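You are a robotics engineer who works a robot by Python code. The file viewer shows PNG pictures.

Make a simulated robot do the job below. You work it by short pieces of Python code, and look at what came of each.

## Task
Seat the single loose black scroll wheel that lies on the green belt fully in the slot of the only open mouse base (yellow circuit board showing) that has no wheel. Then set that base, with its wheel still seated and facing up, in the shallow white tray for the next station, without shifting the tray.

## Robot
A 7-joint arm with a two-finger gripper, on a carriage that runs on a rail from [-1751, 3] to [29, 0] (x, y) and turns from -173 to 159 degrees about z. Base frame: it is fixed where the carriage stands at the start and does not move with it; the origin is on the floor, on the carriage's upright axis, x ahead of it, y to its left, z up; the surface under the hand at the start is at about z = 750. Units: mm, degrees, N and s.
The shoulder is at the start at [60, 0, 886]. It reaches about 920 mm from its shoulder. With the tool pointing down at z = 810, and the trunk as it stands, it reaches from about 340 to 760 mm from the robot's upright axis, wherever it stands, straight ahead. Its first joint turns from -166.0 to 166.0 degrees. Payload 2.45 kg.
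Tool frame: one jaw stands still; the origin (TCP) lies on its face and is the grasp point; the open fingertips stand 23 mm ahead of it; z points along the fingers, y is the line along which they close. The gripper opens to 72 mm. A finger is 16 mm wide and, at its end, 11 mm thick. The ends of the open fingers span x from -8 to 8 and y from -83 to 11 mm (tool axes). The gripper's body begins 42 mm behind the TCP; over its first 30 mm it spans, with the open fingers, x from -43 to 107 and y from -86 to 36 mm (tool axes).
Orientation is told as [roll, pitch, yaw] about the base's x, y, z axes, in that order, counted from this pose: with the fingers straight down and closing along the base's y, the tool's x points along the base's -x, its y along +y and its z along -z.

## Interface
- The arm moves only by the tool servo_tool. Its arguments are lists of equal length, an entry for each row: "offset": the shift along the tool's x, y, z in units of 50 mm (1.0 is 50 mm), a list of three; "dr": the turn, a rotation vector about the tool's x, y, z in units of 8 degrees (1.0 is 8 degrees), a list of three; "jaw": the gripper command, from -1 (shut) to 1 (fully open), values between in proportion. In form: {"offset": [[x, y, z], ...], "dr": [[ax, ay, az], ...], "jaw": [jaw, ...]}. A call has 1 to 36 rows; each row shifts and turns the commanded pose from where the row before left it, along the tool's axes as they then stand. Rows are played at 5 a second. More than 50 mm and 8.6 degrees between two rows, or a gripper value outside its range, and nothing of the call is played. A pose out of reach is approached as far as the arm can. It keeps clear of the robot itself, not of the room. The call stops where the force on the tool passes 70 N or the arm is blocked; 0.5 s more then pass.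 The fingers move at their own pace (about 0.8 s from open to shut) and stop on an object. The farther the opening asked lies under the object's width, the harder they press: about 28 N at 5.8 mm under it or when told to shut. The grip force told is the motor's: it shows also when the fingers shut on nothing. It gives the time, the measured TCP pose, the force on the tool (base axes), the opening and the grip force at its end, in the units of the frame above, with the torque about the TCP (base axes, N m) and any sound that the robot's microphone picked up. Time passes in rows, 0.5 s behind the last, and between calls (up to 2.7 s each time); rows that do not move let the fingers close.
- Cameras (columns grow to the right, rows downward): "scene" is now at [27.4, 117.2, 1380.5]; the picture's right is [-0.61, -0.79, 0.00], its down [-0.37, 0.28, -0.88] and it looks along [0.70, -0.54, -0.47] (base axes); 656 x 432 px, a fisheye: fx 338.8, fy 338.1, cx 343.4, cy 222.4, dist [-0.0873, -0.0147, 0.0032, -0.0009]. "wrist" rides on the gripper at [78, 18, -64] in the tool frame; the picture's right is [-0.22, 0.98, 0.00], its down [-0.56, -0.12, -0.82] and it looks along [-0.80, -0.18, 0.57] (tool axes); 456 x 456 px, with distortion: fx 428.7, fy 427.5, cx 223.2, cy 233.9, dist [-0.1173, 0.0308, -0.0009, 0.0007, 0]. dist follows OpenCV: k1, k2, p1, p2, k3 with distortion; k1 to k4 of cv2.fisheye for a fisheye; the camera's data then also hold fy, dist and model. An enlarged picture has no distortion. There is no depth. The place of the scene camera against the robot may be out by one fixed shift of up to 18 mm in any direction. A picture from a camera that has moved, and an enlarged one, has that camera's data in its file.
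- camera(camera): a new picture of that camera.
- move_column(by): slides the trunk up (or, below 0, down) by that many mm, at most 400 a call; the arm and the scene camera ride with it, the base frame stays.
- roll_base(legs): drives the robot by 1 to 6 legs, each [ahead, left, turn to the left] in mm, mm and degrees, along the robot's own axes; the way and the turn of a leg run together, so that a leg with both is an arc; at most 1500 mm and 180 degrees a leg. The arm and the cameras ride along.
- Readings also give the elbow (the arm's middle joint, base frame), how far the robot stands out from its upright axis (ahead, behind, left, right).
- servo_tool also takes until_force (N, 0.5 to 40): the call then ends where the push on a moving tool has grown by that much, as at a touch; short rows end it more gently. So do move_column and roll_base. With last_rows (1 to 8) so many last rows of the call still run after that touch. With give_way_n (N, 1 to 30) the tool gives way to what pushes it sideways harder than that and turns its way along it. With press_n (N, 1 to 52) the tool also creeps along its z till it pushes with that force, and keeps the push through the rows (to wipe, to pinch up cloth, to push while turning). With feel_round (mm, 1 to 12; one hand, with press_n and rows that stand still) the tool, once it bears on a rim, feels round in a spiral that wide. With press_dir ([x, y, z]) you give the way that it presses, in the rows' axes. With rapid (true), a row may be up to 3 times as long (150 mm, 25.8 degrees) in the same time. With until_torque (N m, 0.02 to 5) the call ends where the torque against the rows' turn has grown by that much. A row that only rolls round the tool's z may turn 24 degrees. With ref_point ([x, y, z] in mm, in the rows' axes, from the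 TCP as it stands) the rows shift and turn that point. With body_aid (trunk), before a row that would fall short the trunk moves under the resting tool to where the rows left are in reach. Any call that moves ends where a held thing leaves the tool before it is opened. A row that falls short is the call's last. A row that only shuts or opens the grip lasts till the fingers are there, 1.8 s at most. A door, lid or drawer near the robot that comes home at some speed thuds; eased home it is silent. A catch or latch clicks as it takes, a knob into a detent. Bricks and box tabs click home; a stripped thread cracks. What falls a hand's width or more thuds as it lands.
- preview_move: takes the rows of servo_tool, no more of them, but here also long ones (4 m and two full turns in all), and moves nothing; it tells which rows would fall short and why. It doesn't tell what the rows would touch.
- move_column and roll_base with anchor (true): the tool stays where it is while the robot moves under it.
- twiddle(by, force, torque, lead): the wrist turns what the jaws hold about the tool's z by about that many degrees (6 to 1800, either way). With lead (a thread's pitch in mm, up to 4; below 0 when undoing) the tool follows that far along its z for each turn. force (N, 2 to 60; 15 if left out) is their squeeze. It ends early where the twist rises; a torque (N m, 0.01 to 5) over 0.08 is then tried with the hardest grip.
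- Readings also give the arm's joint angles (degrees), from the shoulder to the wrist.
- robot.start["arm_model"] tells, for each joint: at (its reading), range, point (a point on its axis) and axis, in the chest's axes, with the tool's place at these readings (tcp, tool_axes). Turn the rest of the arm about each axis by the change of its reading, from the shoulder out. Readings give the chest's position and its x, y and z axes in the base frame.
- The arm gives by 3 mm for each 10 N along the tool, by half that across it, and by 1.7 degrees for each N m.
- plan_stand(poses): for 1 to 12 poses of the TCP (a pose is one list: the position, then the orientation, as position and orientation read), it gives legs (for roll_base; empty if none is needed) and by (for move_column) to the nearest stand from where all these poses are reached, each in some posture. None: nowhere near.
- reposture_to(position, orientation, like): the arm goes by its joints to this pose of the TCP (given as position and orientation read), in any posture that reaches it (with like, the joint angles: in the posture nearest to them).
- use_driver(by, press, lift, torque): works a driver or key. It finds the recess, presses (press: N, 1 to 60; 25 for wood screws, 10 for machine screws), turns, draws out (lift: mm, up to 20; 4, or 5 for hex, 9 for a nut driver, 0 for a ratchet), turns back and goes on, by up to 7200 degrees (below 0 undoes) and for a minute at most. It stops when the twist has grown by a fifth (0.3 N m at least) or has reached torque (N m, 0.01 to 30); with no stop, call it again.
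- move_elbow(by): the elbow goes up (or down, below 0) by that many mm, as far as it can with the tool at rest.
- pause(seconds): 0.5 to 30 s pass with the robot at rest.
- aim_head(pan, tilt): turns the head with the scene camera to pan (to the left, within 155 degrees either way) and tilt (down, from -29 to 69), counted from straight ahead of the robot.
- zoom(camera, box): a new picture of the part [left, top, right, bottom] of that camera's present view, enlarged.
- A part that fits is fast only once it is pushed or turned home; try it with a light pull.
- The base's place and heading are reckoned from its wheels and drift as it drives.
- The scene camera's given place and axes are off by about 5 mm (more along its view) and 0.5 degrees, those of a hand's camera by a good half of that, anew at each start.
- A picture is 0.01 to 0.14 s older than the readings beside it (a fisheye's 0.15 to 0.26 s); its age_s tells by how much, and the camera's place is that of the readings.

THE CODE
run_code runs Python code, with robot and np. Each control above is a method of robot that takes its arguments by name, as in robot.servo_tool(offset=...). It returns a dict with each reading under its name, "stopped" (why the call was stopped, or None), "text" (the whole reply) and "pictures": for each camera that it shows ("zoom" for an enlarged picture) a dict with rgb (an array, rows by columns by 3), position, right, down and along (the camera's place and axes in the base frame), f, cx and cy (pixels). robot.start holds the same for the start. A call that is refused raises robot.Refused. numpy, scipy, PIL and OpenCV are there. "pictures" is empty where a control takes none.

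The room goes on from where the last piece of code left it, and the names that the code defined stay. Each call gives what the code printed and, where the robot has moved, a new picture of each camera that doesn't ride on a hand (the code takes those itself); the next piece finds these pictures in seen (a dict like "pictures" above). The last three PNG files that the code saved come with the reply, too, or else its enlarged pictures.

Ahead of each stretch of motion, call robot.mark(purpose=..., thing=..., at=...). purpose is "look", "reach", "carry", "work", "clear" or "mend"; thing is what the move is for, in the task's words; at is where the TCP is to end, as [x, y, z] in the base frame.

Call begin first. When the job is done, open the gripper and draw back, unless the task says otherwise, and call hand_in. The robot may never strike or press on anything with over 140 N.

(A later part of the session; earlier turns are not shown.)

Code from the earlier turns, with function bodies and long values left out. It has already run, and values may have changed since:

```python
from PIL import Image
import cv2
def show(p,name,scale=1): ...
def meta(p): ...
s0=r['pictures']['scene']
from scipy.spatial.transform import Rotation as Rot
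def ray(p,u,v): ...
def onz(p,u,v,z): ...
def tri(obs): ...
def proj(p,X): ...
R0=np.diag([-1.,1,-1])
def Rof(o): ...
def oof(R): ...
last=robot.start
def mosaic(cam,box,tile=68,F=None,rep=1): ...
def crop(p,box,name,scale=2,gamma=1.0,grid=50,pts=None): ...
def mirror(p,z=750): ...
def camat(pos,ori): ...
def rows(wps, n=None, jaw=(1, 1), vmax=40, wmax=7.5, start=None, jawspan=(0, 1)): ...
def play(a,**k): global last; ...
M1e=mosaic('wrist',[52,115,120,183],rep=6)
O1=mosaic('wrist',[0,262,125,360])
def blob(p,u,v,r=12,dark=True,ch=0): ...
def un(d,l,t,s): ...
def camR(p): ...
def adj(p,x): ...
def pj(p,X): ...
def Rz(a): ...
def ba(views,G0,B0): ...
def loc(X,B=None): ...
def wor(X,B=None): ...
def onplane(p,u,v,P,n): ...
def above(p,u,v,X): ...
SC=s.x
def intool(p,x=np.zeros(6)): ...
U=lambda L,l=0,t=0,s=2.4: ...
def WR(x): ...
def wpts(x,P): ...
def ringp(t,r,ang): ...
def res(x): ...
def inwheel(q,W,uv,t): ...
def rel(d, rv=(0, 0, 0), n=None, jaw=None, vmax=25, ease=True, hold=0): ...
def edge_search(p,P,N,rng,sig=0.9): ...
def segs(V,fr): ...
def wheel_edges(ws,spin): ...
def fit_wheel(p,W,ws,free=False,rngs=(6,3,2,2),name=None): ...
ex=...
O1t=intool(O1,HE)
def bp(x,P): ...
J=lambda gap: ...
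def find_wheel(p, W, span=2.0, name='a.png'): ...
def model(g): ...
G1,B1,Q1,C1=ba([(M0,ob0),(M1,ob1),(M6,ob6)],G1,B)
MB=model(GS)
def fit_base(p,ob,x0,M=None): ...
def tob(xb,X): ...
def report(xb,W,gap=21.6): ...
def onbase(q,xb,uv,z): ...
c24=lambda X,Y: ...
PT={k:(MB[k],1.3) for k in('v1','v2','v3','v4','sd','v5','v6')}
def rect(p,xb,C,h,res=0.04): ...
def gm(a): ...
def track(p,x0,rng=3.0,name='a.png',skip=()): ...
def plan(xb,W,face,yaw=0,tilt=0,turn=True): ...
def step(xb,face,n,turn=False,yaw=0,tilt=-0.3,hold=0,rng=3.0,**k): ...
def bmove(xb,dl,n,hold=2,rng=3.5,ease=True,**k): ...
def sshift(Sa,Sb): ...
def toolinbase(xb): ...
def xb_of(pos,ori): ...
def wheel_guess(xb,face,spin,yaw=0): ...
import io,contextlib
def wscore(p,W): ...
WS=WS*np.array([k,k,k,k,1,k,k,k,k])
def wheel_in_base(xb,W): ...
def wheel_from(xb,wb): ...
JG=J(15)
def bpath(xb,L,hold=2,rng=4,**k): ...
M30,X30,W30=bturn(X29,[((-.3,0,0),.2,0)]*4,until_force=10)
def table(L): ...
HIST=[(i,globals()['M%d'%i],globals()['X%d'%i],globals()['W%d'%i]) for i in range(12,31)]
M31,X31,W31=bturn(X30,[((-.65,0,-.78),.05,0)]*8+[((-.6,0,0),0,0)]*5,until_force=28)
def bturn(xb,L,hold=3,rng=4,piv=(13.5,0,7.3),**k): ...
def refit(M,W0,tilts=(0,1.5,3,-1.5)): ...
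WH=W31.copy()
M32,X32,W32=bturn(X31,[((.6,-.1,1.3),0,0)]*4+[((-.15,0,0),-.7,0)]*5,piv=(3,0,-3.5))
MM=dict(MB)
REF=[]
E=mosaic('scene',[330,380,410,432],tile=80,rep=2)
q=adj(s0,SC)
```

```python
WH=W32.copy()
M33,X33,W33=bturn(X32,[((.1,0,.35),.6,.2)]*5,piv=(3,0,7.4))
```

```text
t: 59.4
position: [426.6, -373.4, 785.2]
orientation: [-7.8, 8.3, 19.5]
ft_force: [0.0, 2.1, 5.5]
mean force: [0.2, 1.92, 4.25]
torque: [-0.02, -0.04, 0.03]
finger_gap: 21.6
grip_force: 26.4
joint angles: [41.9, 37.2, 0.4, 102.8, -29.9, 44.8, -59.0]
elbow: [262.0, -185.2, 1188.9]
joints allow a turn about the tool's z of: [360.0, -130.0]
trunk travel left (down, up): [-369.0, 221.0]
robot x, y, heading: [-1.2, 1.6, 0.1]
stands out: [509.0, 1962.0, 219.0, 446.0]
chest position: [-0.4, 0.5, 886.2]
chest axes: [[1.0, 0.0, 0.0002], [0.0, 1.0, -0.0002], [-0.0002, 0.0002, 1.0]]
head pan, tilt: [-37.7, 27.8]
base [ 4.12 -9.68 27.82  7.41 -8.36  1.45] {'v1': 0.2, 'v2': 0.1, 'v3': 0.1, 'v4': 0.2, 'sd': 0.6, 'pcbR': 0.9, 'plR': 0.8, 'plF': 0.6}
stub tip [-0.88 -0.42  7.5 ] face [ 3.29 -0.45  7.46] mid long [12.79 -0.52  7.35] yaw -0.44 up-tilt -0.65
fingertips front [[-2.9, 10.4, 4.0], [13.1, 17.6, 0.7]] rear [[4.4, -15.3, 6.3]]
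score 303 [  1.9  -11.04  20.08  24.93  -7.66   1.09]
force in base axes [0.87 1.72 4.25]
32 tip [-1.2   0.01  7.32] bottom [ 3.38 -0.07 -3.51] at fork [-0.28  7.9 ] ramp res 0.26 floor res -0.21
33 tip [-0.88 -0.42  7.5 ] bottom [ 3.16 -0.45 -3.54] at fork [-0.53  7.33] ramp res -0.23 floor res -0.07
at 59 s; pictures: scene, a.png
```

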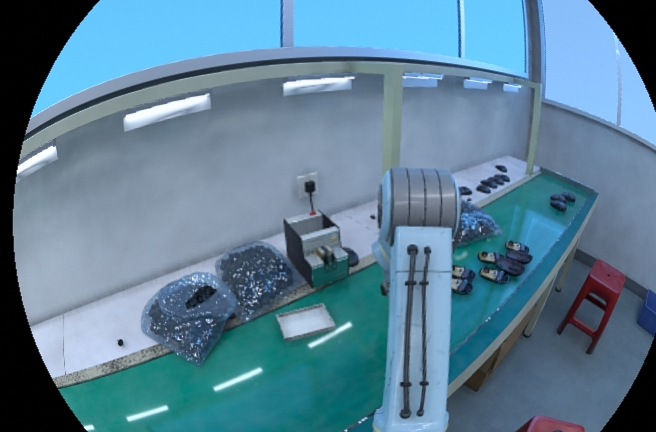

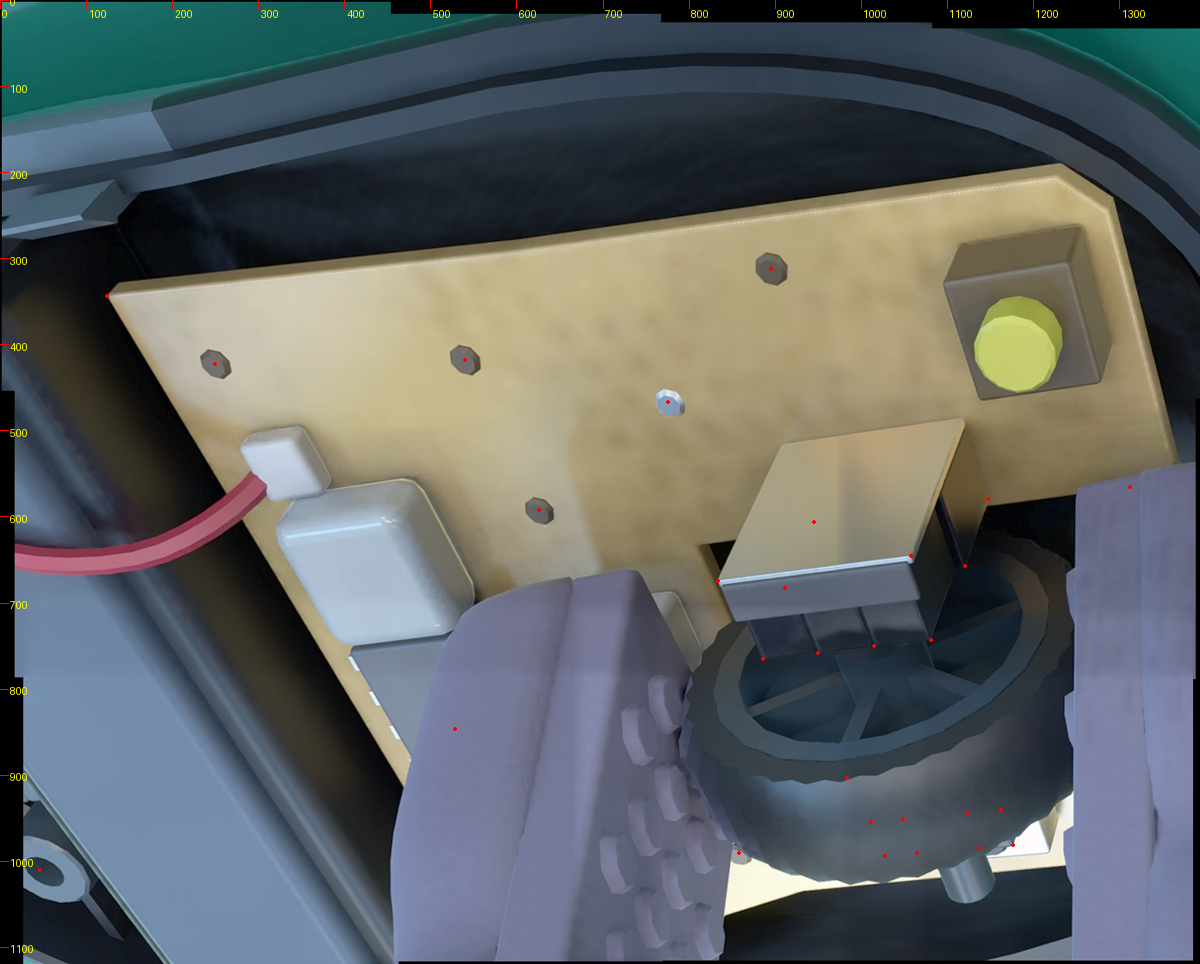

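```python
WH=W33.copy()
M34,X34,W34=bturn(X33,[((-.35,.45,.05),.1,0)]*4+[((-.45,0,.05),0,0)]*3,piv=(15,0,7.3))
```

```text
t: 61.5
position: [425.2, -373.2, 786.2]
orientation: [-7.9, 8.7, 19.4]
ft_force: [1.6, 0.2, 3.1]
mean force: [2.06, 0.43, 3.08]
torque: [-0.08, -0.09, 0.02]
finger_gap: 21.6
grip_force: 26.4
joint angles: [41.6, 37.0, 0.0, 103.2, -30.3, 44.8, -58.8]
elbow: [266.0, -184.4, 1188.0]
joints allow a turn about the tool's z of: [360.0, -130.0]
trunk travel left (down, up): [-369.0, 221.0]
robot x, y, heading: [-1.2, 1.6, 0.1]
stands out: [508.0, 1962.0, 219.0, 445.0]
chest position: [-0.3, 0.4, 886.2]
chest axes: [[1.0, 0.0, 0.0], [0.0, 1.0, -0.0001], [0.0, 0.0001, 1.0]]
head pan, tilt: [-37.7, 27.8]
base [  3.72 -10.12  27.96   7.55  -8.83   0.93] {'v1': 0.2, 'v2': 0.1, 'v3': 0.0, 'v4': 0.2, 'sd': 0.6, 'pcbR': 0.8, 'plR': 0.8, 'plF': 0.7}
stub tip [-1.19  0.05  7.67] face [2.98 0.05 7.59] mid long [12.48  0.05  7.4 ] yaw 0.01 up-tilt -1.13
fingertips front [[-3.3, 10.8, 4.1], [12.6, 18.2, 0.7]] rear [[4.2, -14.8, 6.4]]
score 317 [  1.91 -11.04  20.07  24.92  -7.71   1.09]
force in base axes [ 2.08 -0.34  3.08]
33 tip [-0.88 -0.42  7.5 ] bottom [ 3.16 -0.45 -3.54] at fork [-0.53  7.33] ramp res -0.23 floor res -0.07
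34 tip [-1.19  0.05  7.67] bottom [ 2.76  0.05 -3.41] at fork [0.05 7.37] ramp res -0.09 floor res -0.02
at 62 s; pictures: scene, a.png
```

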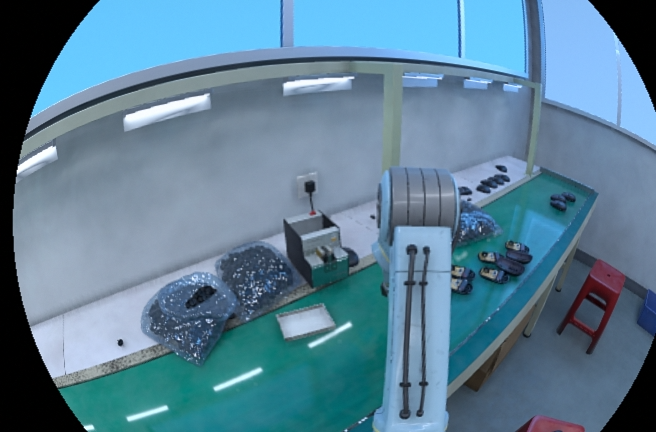

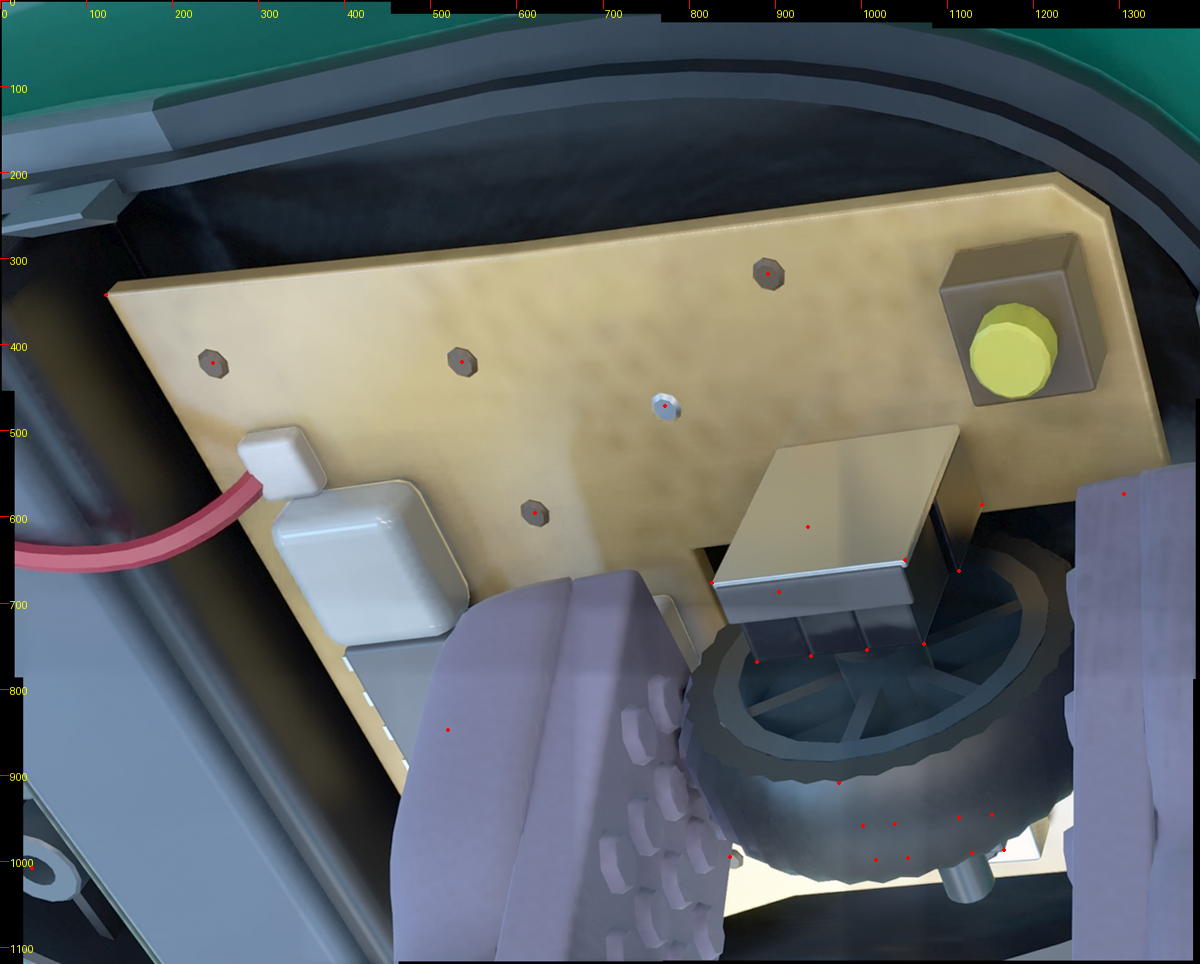

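```python
qe=adj(M1e,C1[1]);s_=np.arange(-4,4.001,.01);Bb,Zz=np.meshgrid(s_,s_)
P=np.stack([np.full(Bb.size,.1),Bb.ravel(),7.53-Zz.ravel()],1);uv=pj(qe,wor(P,B1)).astype(np.float32)
im=cv2.remap(M1e['rgb'],uv[:,0].reshape(Bb.shape),uv[:,1].reshape(Bb.shape),cv2.INTER_CUBIC).astype(float)
im2=np.clip((im-50)*2.6,0,255).astype(np.uint8)
cv2.circle(im2,(400,400),150,(255,0,0),1);cv2.circle(im2,(400,400),2,(255,0,0),2)
Image.fromarray(im2).save('a.png')
c=np.clip((M1e['rgb'][198:264,155:195].astype(float)-50)*2.6,0,255).astype(np.uint8);Image.fromarray(c).resize((600,990),Image.BICUBIC).save('b.png')
```

```text
at 62 s; pictures: a.png, b.png
```

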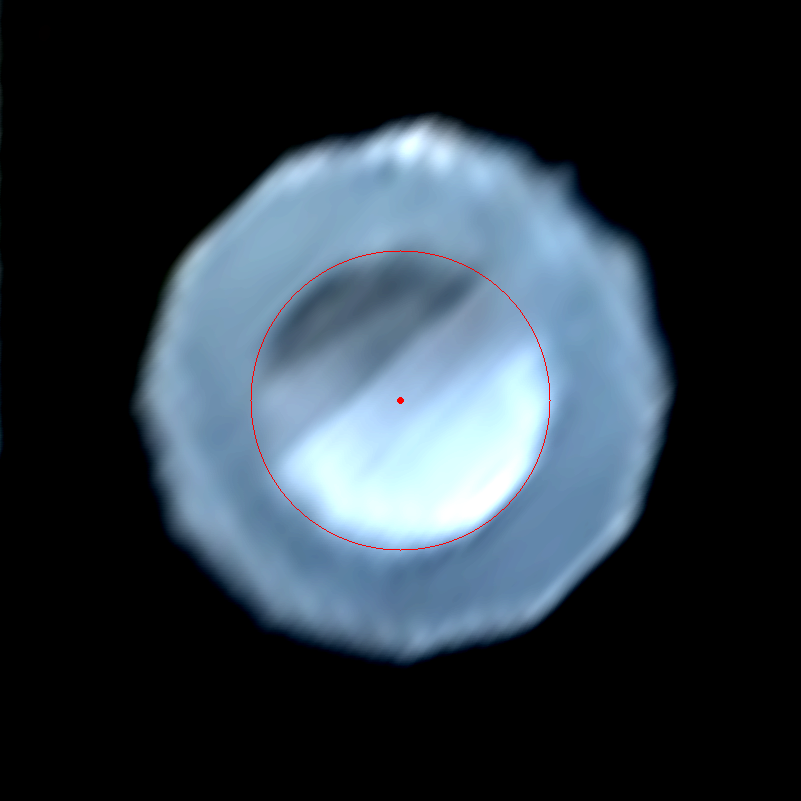

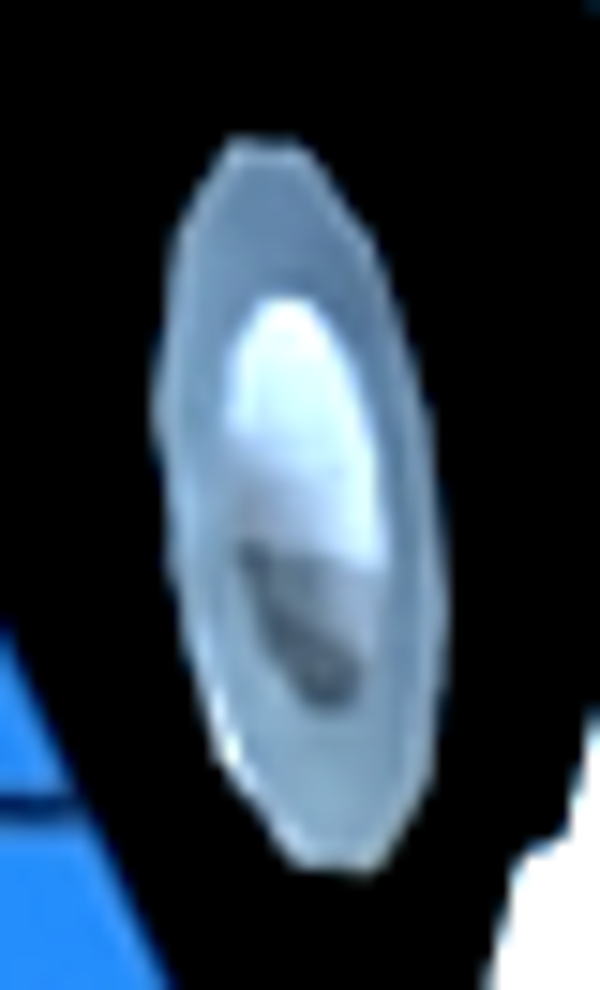

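```python
M35,X35,W35=bturn(X34,[((.45,0,0),-.47,0)]*4,piv=(13.5,0,7.3))
```

```text
t: 63.0
position: [423.8, -372.4, 785.6]
orientation: [-7.9, 7.3, 19.4]
ft_force: [1.3, 0.2, 2.4]
mean force: [0.68, -0.12, 2.73]
torque: [-0.04, -0.03, 0.0]
finger_gap: 21.6
grip_force: 26.1
joint angles: [43.0, 36.7, 1.1, 103.7, -29.0, 43.6, -59.5]
elbow: [261.3, -187.2, 1190.0]
joints allow a turn about the tool's z of: [360.0, -130.0]
trunk travel left (down, up): [-369.0, 221.0]
robot x, y, heading: [-1.2, 1.6, 0.1]
stands out: [502.0, 1962.0, 218.0, 446.0]
chest position: [-0.3, 0.4, 886.2]
chest axes: [[1.0, 0.0, 0.0001], [0.0, 1.0, -0.0001], [-0.0001, 0.0001, 1.0]]
head pan, tilt: [-37.7, 27.8]
base [  4.25 -10.34  27.71   7.38  -7.3    1.19] {'v1': 0.3, 'v2': 0.1, 'v3': 0.0, 'v4': 0.2, 'sd': 0.6, 'pcbR': 0.8, 'plR': 0.8, 'plF': 0.7}
stub tip [-0.92  0.21  7.33] face [3.25 0.2  7.36] mid long [12.75  0.2   7.44] yaw -0.04 up-tilt 0.47
fingertips front [[-2.9, 11.0, 3.7], [13.1, 18.3, 0.7]] rear [[4.5, -14.7, 6.1]]
score 301 [  1.94 -11.03  20.03  24.94  -7.76   1.09]
force in base axes [ 0.59 -0.36  2.73]
34 tip [-1.19  0.05  7.67] bottom [ 2.76  0.05 -3.41] at fork [0.05 7.37] ramp res -0.09 floor res -0.02
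35 tip [-0.92  0.21  7.33] bottom [ 3.34  0.2  -3.64] at fork [0.2  7.45] ramp res -0.02 floor res -0.06
at 63 s; pictures: scene, a.png
```

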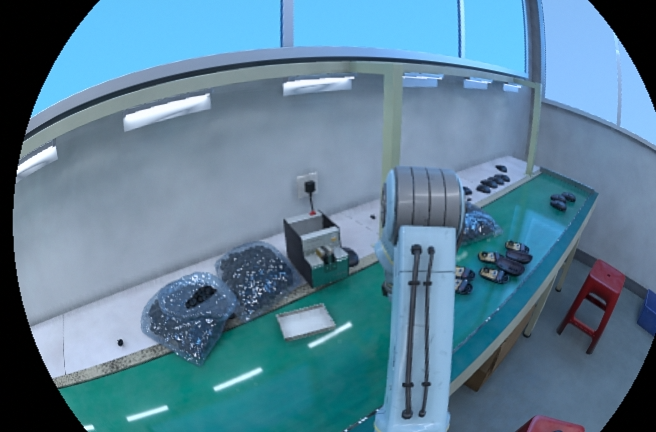

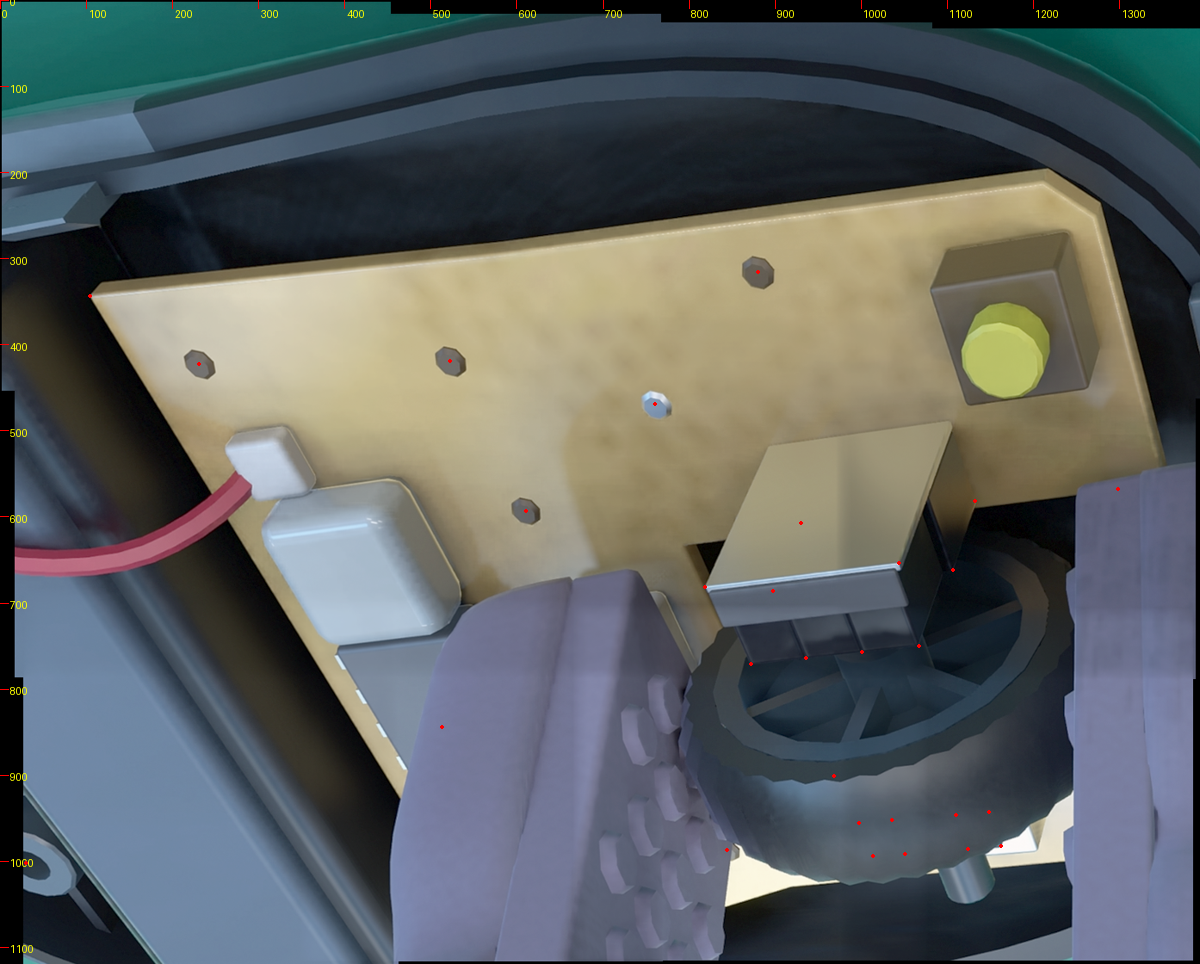

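```python
robot.mark(purpose='clear',thing='scroll wheel resting in the slot',at=[424,-370,808])
up=(R0@WR(X35)@np.array([0,0,0.35])/50).tolist()
play(dict(offset=[up,[0,0,0],[0,0,0]],dr=[[0,0,0]]*3,jaw=[J(19),J(23),J(23)]))
M36=mosaic('wrist',[20,30,240,205],rep=2)
X36=track(M36,X35,3)
def free_wheel(M,X,cands=((3.25,.1,7.36,.5),(3.6,0,6.9,2.5),(3.9,0,6.6,5),(4.1,0,6.1,8.6)),spins=(17.5,14,21),yaws=(0,),name='b.png'):
    R_=[]
    for a_,b_,z_,tilt in cands:
      for sp in spins:
        for yw in yaws:
            W=np.r_[bp(X,[a_,b_,z_])[0],(Rot.from_matrix(WR(X))*Rot.from_euler('xyz',[sp,-tilt,yw],degrees=True)).as_euler('xyz',degrees=True)]
            with contextlib.redirect_stdout(io.StringIO()): W=fit_wheel(M,W,WS,rngs=(10,8,6,4,3,2,2))
            R_.append((wscore(M,W),W))
    s_,W=max(R_,key=lambda r:r[0]);W=fit_wheel(M,W,WS,rngs=(2,),name=name);print('score',s_);report(X,W);return W
W36=free_wheel(M36,X36)
```

```text
t: 64.1
position: [424.3, -371.9, 785.4]
orientation: [-7.7, 7.0, 19.5]
ft_force: [-0.1, 0.1, 0.8]
mean force: [-0.16, 0.04, 1.09]
torque: [0.01, -0.01, 0.0]
finger_gap: 23.3
grip_force: 0.1
joint angles: [43.2, 36.7, 1.4, 103.7, -28.8, 43.5, -59.8]
elbow: [261.3, -187.2, 1190.0]
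joints allow a turn about the tool's z of: [360.0, -130.0]
trunk travel left (down, up): [-369.0, 221.0]
robot x, y, heading: [-1.2, 1.6, 0.1]
stands out: [502.0, 1962.0, 219.0, 445.0]
chest position: [-0.3, 0.3, 886.2]
chest axes: [[1.0, 0.0, 0.0], [0.0, 1.0, 0.0], [0.0, 0.0, 1.0]]
head pan, tilt: [-37.7, 27.8]
base [  4.98 -10.14  27.37   7.35  -6.93   0.7 ] {'v1': 0.3, 'v2': 0.1, 'v3': 0.0, 'v4': 0.2, 'sd': 0.6, 'pcbR': 0.8, 'plR': 0.6, 'plF': 0.6}
wheel n 151 med 0.56 [  4.83 -10.12  16.87  24.03 -17.42   0.3 ]
score 82
stub tip [-2.68  1.28  9.56] face [ 1.42  1.35 10.32] mid long [10.76  1.51 12.04] yaw 0.97 up-tilt 10.45
fingertips front [[-2.3, 10.7, 3.3], [13.6, 18.2, 0.4]] rear [[5.3, -14.9, 5.7]]
at 64 s; pictures: scene, a.png, b.png
```

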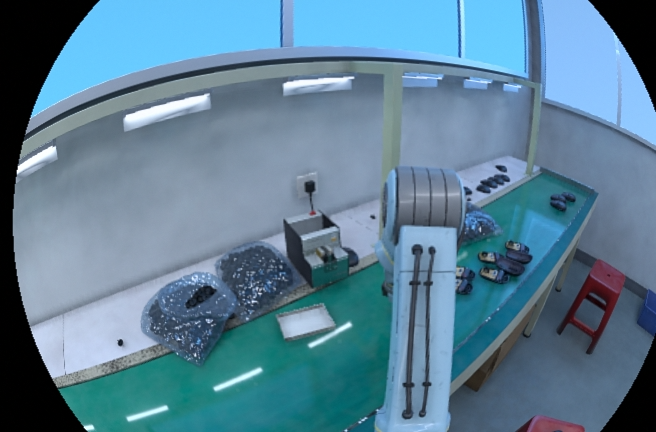

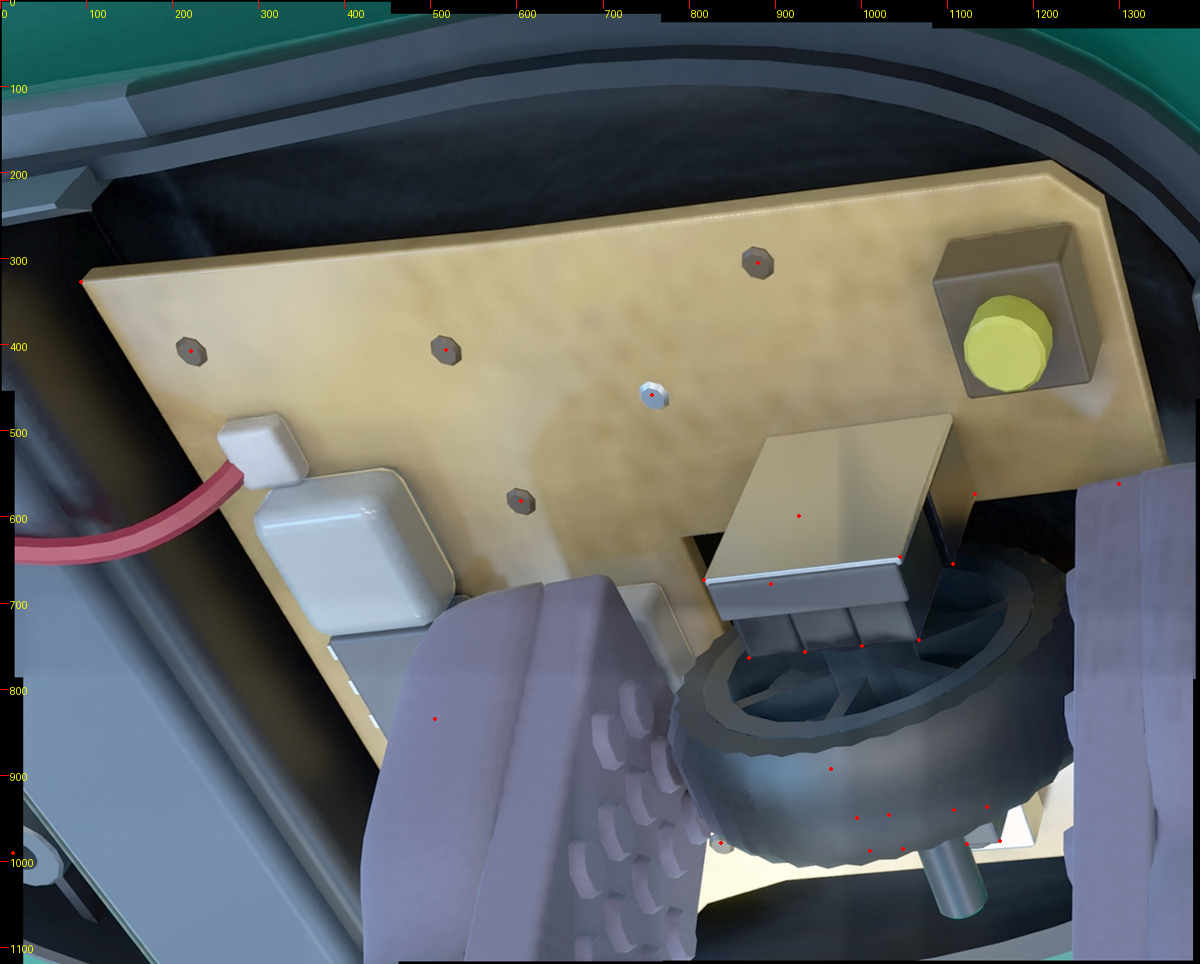

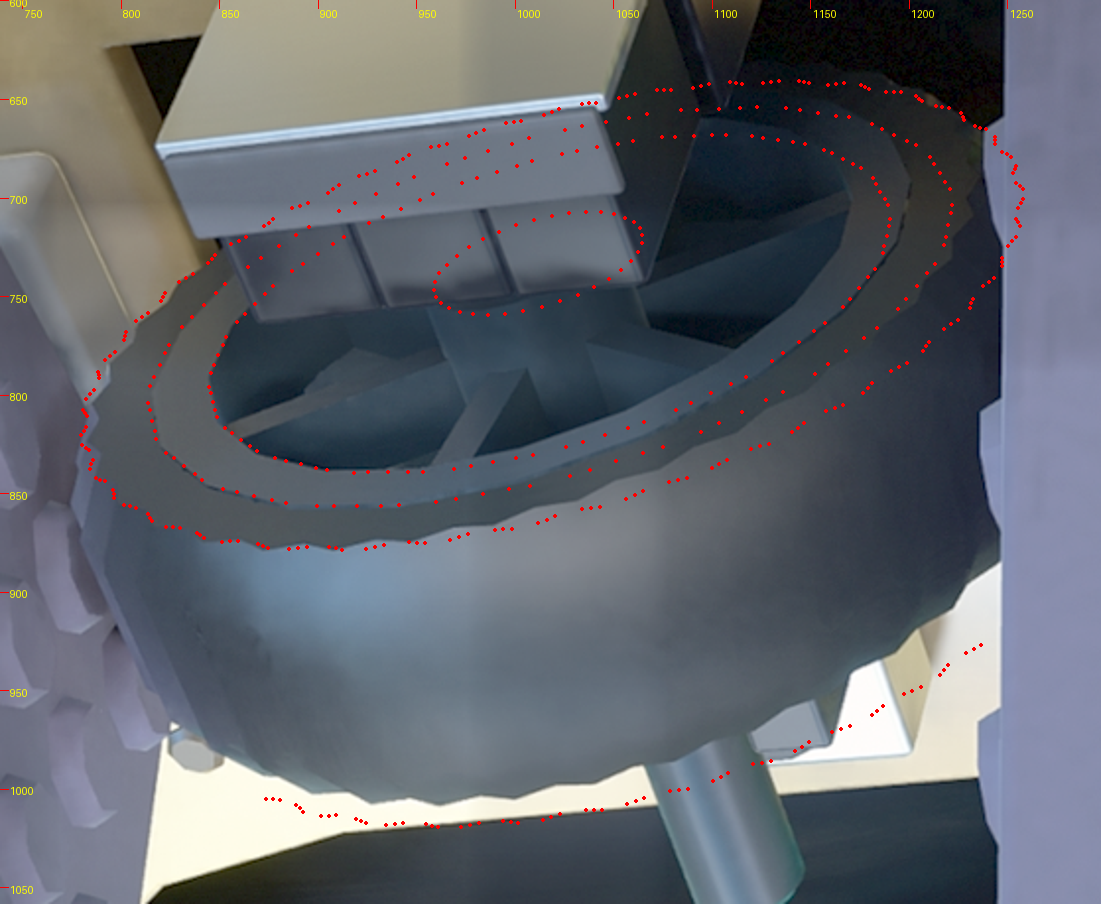

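```python
def free_wheel2(M,X,cands,spins=(17.5,14,21),yaws=(0,3,-3),name='b.png',span=1.0):
    R_=[]
    for a_,b_,z_,tilt in cands:
      for sp in spins:
        for yw in yaws:
            W=np.r_[bp(X,[a_,b_,z_])[0],(Rot.from_matrix(WR(X))*Rot.from_euler('xyz',[sp,-tilt,yw],degrees=True)).as_euler('xyz',degrees=True)]
            with contextlib.redirect_stdout(io.StringIO()): W=find_wheel(M,W,span,None)
            R_.append((wscore(M,W),W))
    s_,W=max(R_,key=lambda r:r[0]);W=fit_wheel(M,W,WS,rngs=(2,),name=name);print('score',s_);report(X,W);return W
W36=free_wheel2(M36,X36,((4.1,-.5,6.1,9),(4.1,-.5,5.8,11)),spins=(17.5,22),yaws=(0,3))
HIST.append((36,M36,X36,W36));table(HIST[-2:])
```

```text
wheel n 333 med 0.09 [  1.62 -11.86  20.92  25.21 -15.31   2.85]
score 324
stub tip [-0.03 -1.2   5.6 ] face [ 4.09 -0.98  6.18] mid long [13.49 -0.46  7.51] yaw 3.16 up-tilt 8.05
fingertips front [[-2.3, 10.7, 3.3], [13.6, 18.2, 0.4]] rear [[5.3, -14.9, 5.7]]
35 tip [-0.92  0.21  7.33] bottom [ 3.34  0.2  -3.64] at fork [0.2  7.45] ramp res -0.02 floor res -0.06
36 tip [-0.03 -1.2   5.6 ] bottom [ 5.63 -0.98 -4.69] at fork [-0.42  7.6 ] ramp res 0.82 floor res -0.08
at 64 s; pictures: b.png
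```

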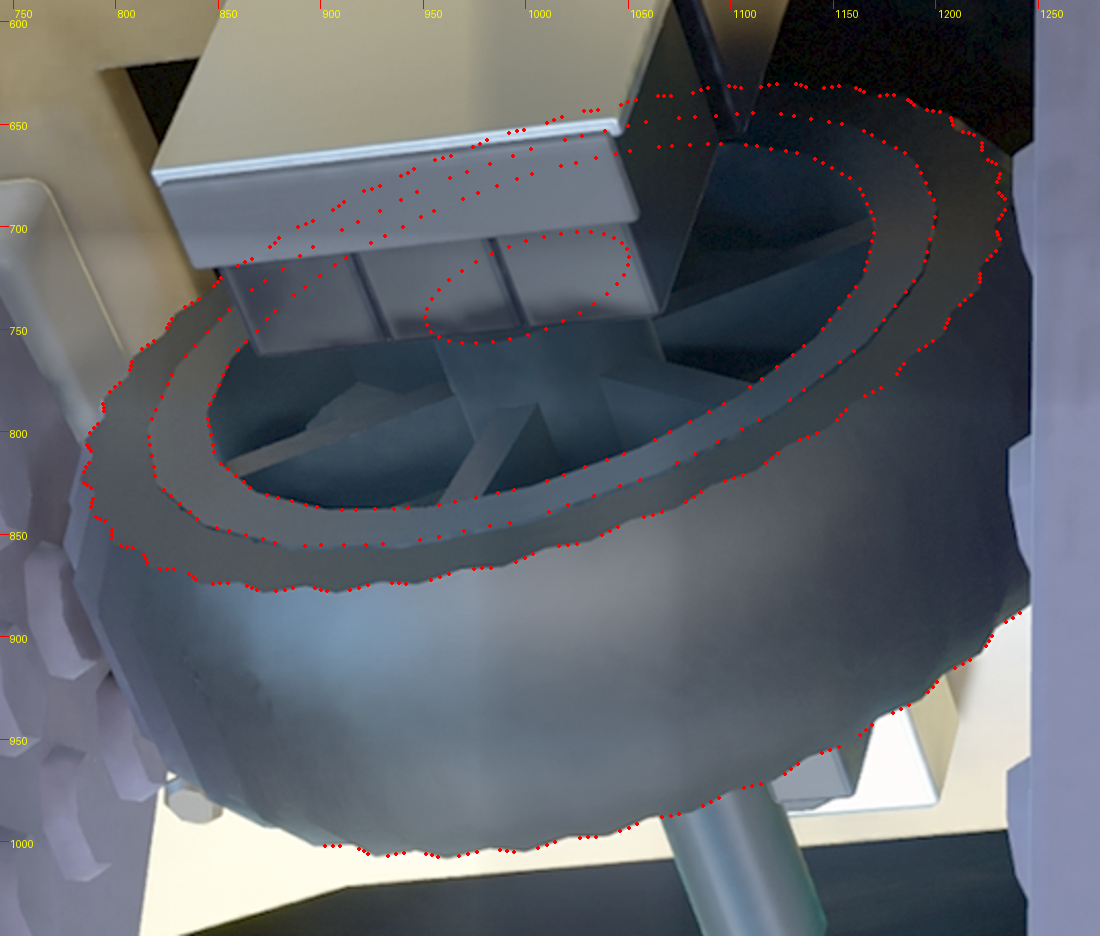

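```python
wb=wheel_in_base(X36,W36);cen=wb[0]+wb[1]@[3.33,0,0]
og=np.array([-6.5,-9.0,1.5]);pg=cen-Rof(og)@[0.2,-12.4,22.2];p0,o0=toolinbase(X36)
om=(o0+og)/2;pm=cen-Rof(om)@[-0.7,-12.8,24.0];print(cen,p0,o0,pm,pg)
robot.mark(purpose='mend',thing='scroll wheel that slid out of the socket: grip it anew to lever it home',at=[420,-374,785])
play(rows([(pm,om),(pg,og)],start=(p0,o0),n=7,jaw=(J(27),J(27))))
M37=mosaic('wrist',[20,20,240,205],rep=2)
X37=track(M37,xb_of(pg,og),4);W37=find_wheel(M37,wheel_from(X37,wb),.6,'b.png');report(X37,W37,27)
print(toolinbase(X37),'centre in tool',wpts(W37,[3.33,0,0]),wscore(M37,W37))
```

```text
[ 7.39 -0.79  6.65] [ 8.37 13.4  25.05] [-7.49  6.78 -1.59] [ 6.27 14.83 28.89] [ 3.96 13.95 27.08]
t: 66.0
position: [421.3, -373.8, 786.2]
orientation: [-6.8, -9.0, 22.6]
ft_force: [0.1, -0.4, 0.6]
torque: [0.01, -0.01, 0.0]
finger_gap: 27.6
grip_force: 0.0
joint angles: [59.9, 35.6, 16.2, 107.9, -15.6, 32.7, -71.6]
elbow: [203.3, -225.0, 1194.4]
joints allow a turn about the tool's z of: [360.0, -130.0]
trunk travel left (down, up): [-369.0, 221.0]
robot x, y, heading: [-1.2, 1.6, 0.1]
stands out: [461.0, 1962.0, 219.0, 452.0]
chest position: [-0.3, 0.3, 886.2]
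chest axes: [[1.0, 0.0, 0.0], [0.0, 1.0, 0.0], [0.0, 0.0, 1.0]]
head pan, tilt: [-37.7, 27.8]
base [  8.07 -10.53  26.45   6.51   8.81  -0.25] {'v1': 0.3, 'v2': 0.2, 'v3': 0.1, 'v4': 0.3, 'eTR': 0.1, 'plR': 0.1, 'plF': 1.2, 'sFE': 0.4}
wheel n 274 med 0.15 [  3.13 -12.52  20.95  28.81   1.47   4.53]
stub tip [-0.08 -1.66  5.89] face [ 4.05 -1.26  6.38] mid long [13.44 -0.33  7.49] yaw 5.61 up-tilt 6.75
fingertips front [[-0.5, 10.8, 2.2], [15.3, 19.1, 3.7]] rear [[7.5, -19.8, 6.9]]
(array([ 3.88, 13.6 , 25.99]), array([-6.62, -8.72,  1.26])) centre in tool [[ -0.19 -12.26  21.03]] 275
at 66 s; pictures: scene, a.png, b.png
```

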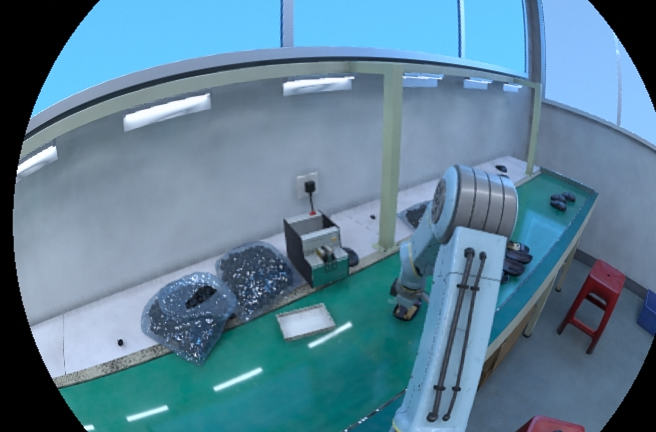

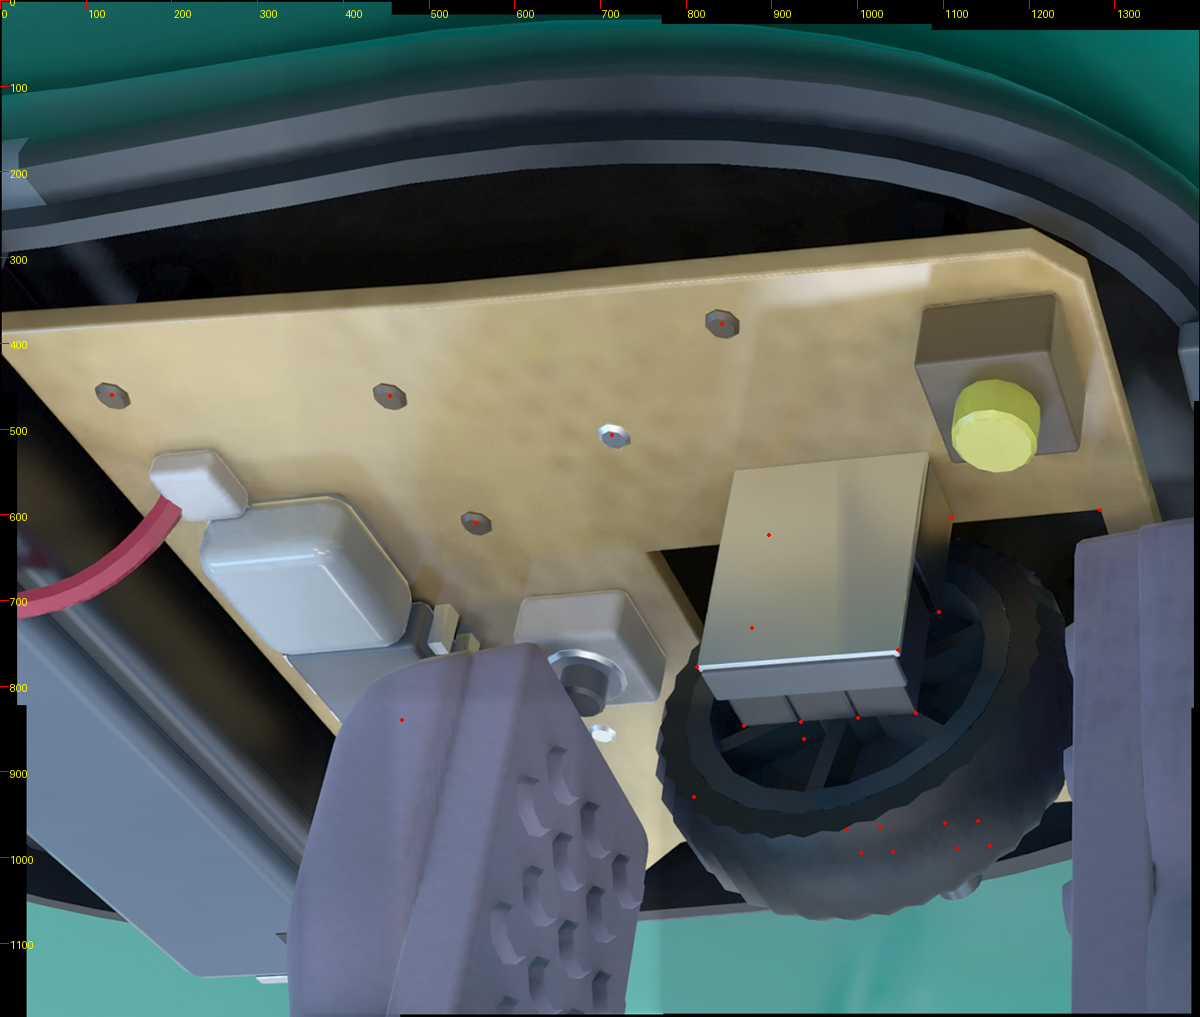

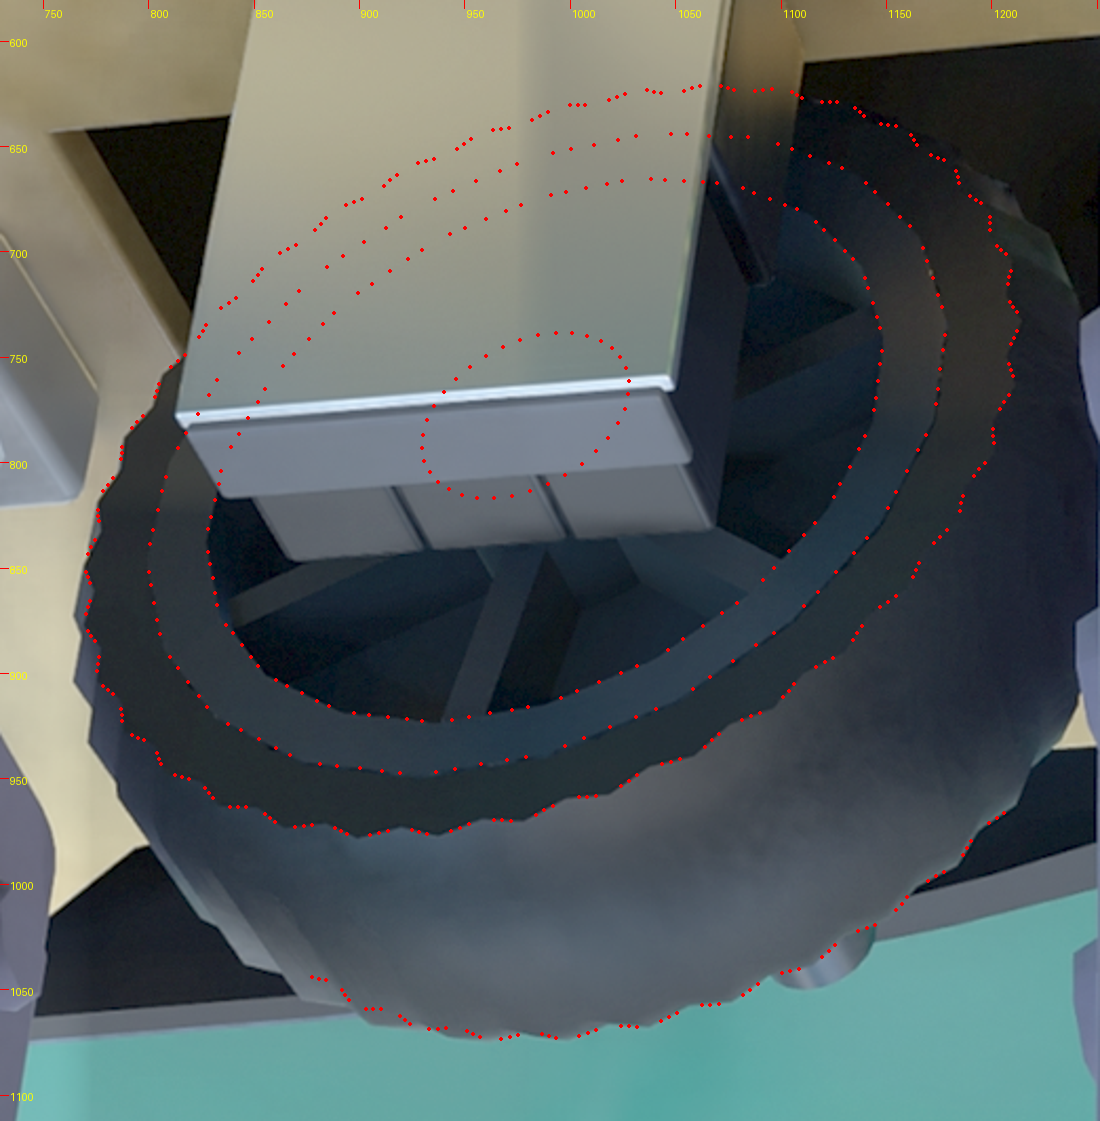

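```python
play(dict(offset=[[0,0,0.75/50],[0,0,0],[0,0,0],[0,0,0]],dr=[[0,0,0]]*4,jaw=[J(27),J(23.5),J(20),JG]))
M38=mosaic('wrist',[20,20,240,205],rep=2)
X38=track(M38,X37,3)
def held_wheel(M,W0,spins=(0,),yaws=(0,),tilts=(0,),span=1.0,name='b.png'):
    R_=[]
    for sp in spins:
        for yw in yaws:
          for t in tilts:
            with contextlib.redirect_stdout(io.StringIO()): W=find_wheel(M,np.array(W0)+[0,0,0,sp,t,yw],span,None)
            R_.append((wscore(M,W),W))
    s_,W=max(R_,key=lambda r:r[0]);W=fit_wheel(M,W,WS,rngs=(2,),name=name);print('score',s_);return W
W38=held_wheel(M38,np.r_[W37[0],-11.1,20.5,W37[3:]],spins=(-4,0,4),yaws=(0,-2,-4));report(X38,W38)
```

```text
t: 67.0
position: [421.5, -374.0, 786.2]
orientation: [-6.9, -9.0, 22.5]
ft_force: [0.3, -0.3, 2.4]
mean force: [-0.06, -0.39, 0.77]
torque: [0.02, -0.01, -0.03]
finger_gap: 21.6
grip_force: 26.2
joint angles: [59.9, 35.6, 16.2, 107.9, -15.6, 32.5, -71.5]
elbow: [203.3, -225.0, 1194.4]
joints allow a turn about the tool's z of: [360.0, -130.0]
trunk travel left (down, up): [-369.0, 221.0]
robot x, y, heading: [-1.2, 1.6, 0.1]
stands out: [461.0, 1962.0, 219.0, 453.0]
chest position: [-0.4, 0.3, 886.3]
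chest axes: [[1.0, 0.0, 0.0001], [0.0, 1.0, -0.0001], [-0.0001, 0.0001, 1.0]]
head pan, tilt: [-37.7, 27.8]
base [ 8.67 -9.92 26.47  6.71  9.11 -0.2 ] {'v1': 0.3, 'v2': 0.2, 'v3': 0.1, 'v4': 0.4, 'chip': 0.0, 'eTR': 0.3, 'plF': 1.3, 'sFE': 0.2}
wheel n 269 med 0.14 [  3.63 -11.29  21.03  29.43   1.75   3.96]
score 255
stub tip [-0.   -0.99  5.8 ] face [ 4.12 -0.62  6.29] mid long [13.52  0.2   7.42] yaw 5.02 up-tilt 6.83
fingertips front [[0.1, 10.3, 2.3], [15.9, 18.6, 3.9]] rear [[8.1, -15.0, 6.6]]
at 67 s; pictures: scene, a.png, b.png
```

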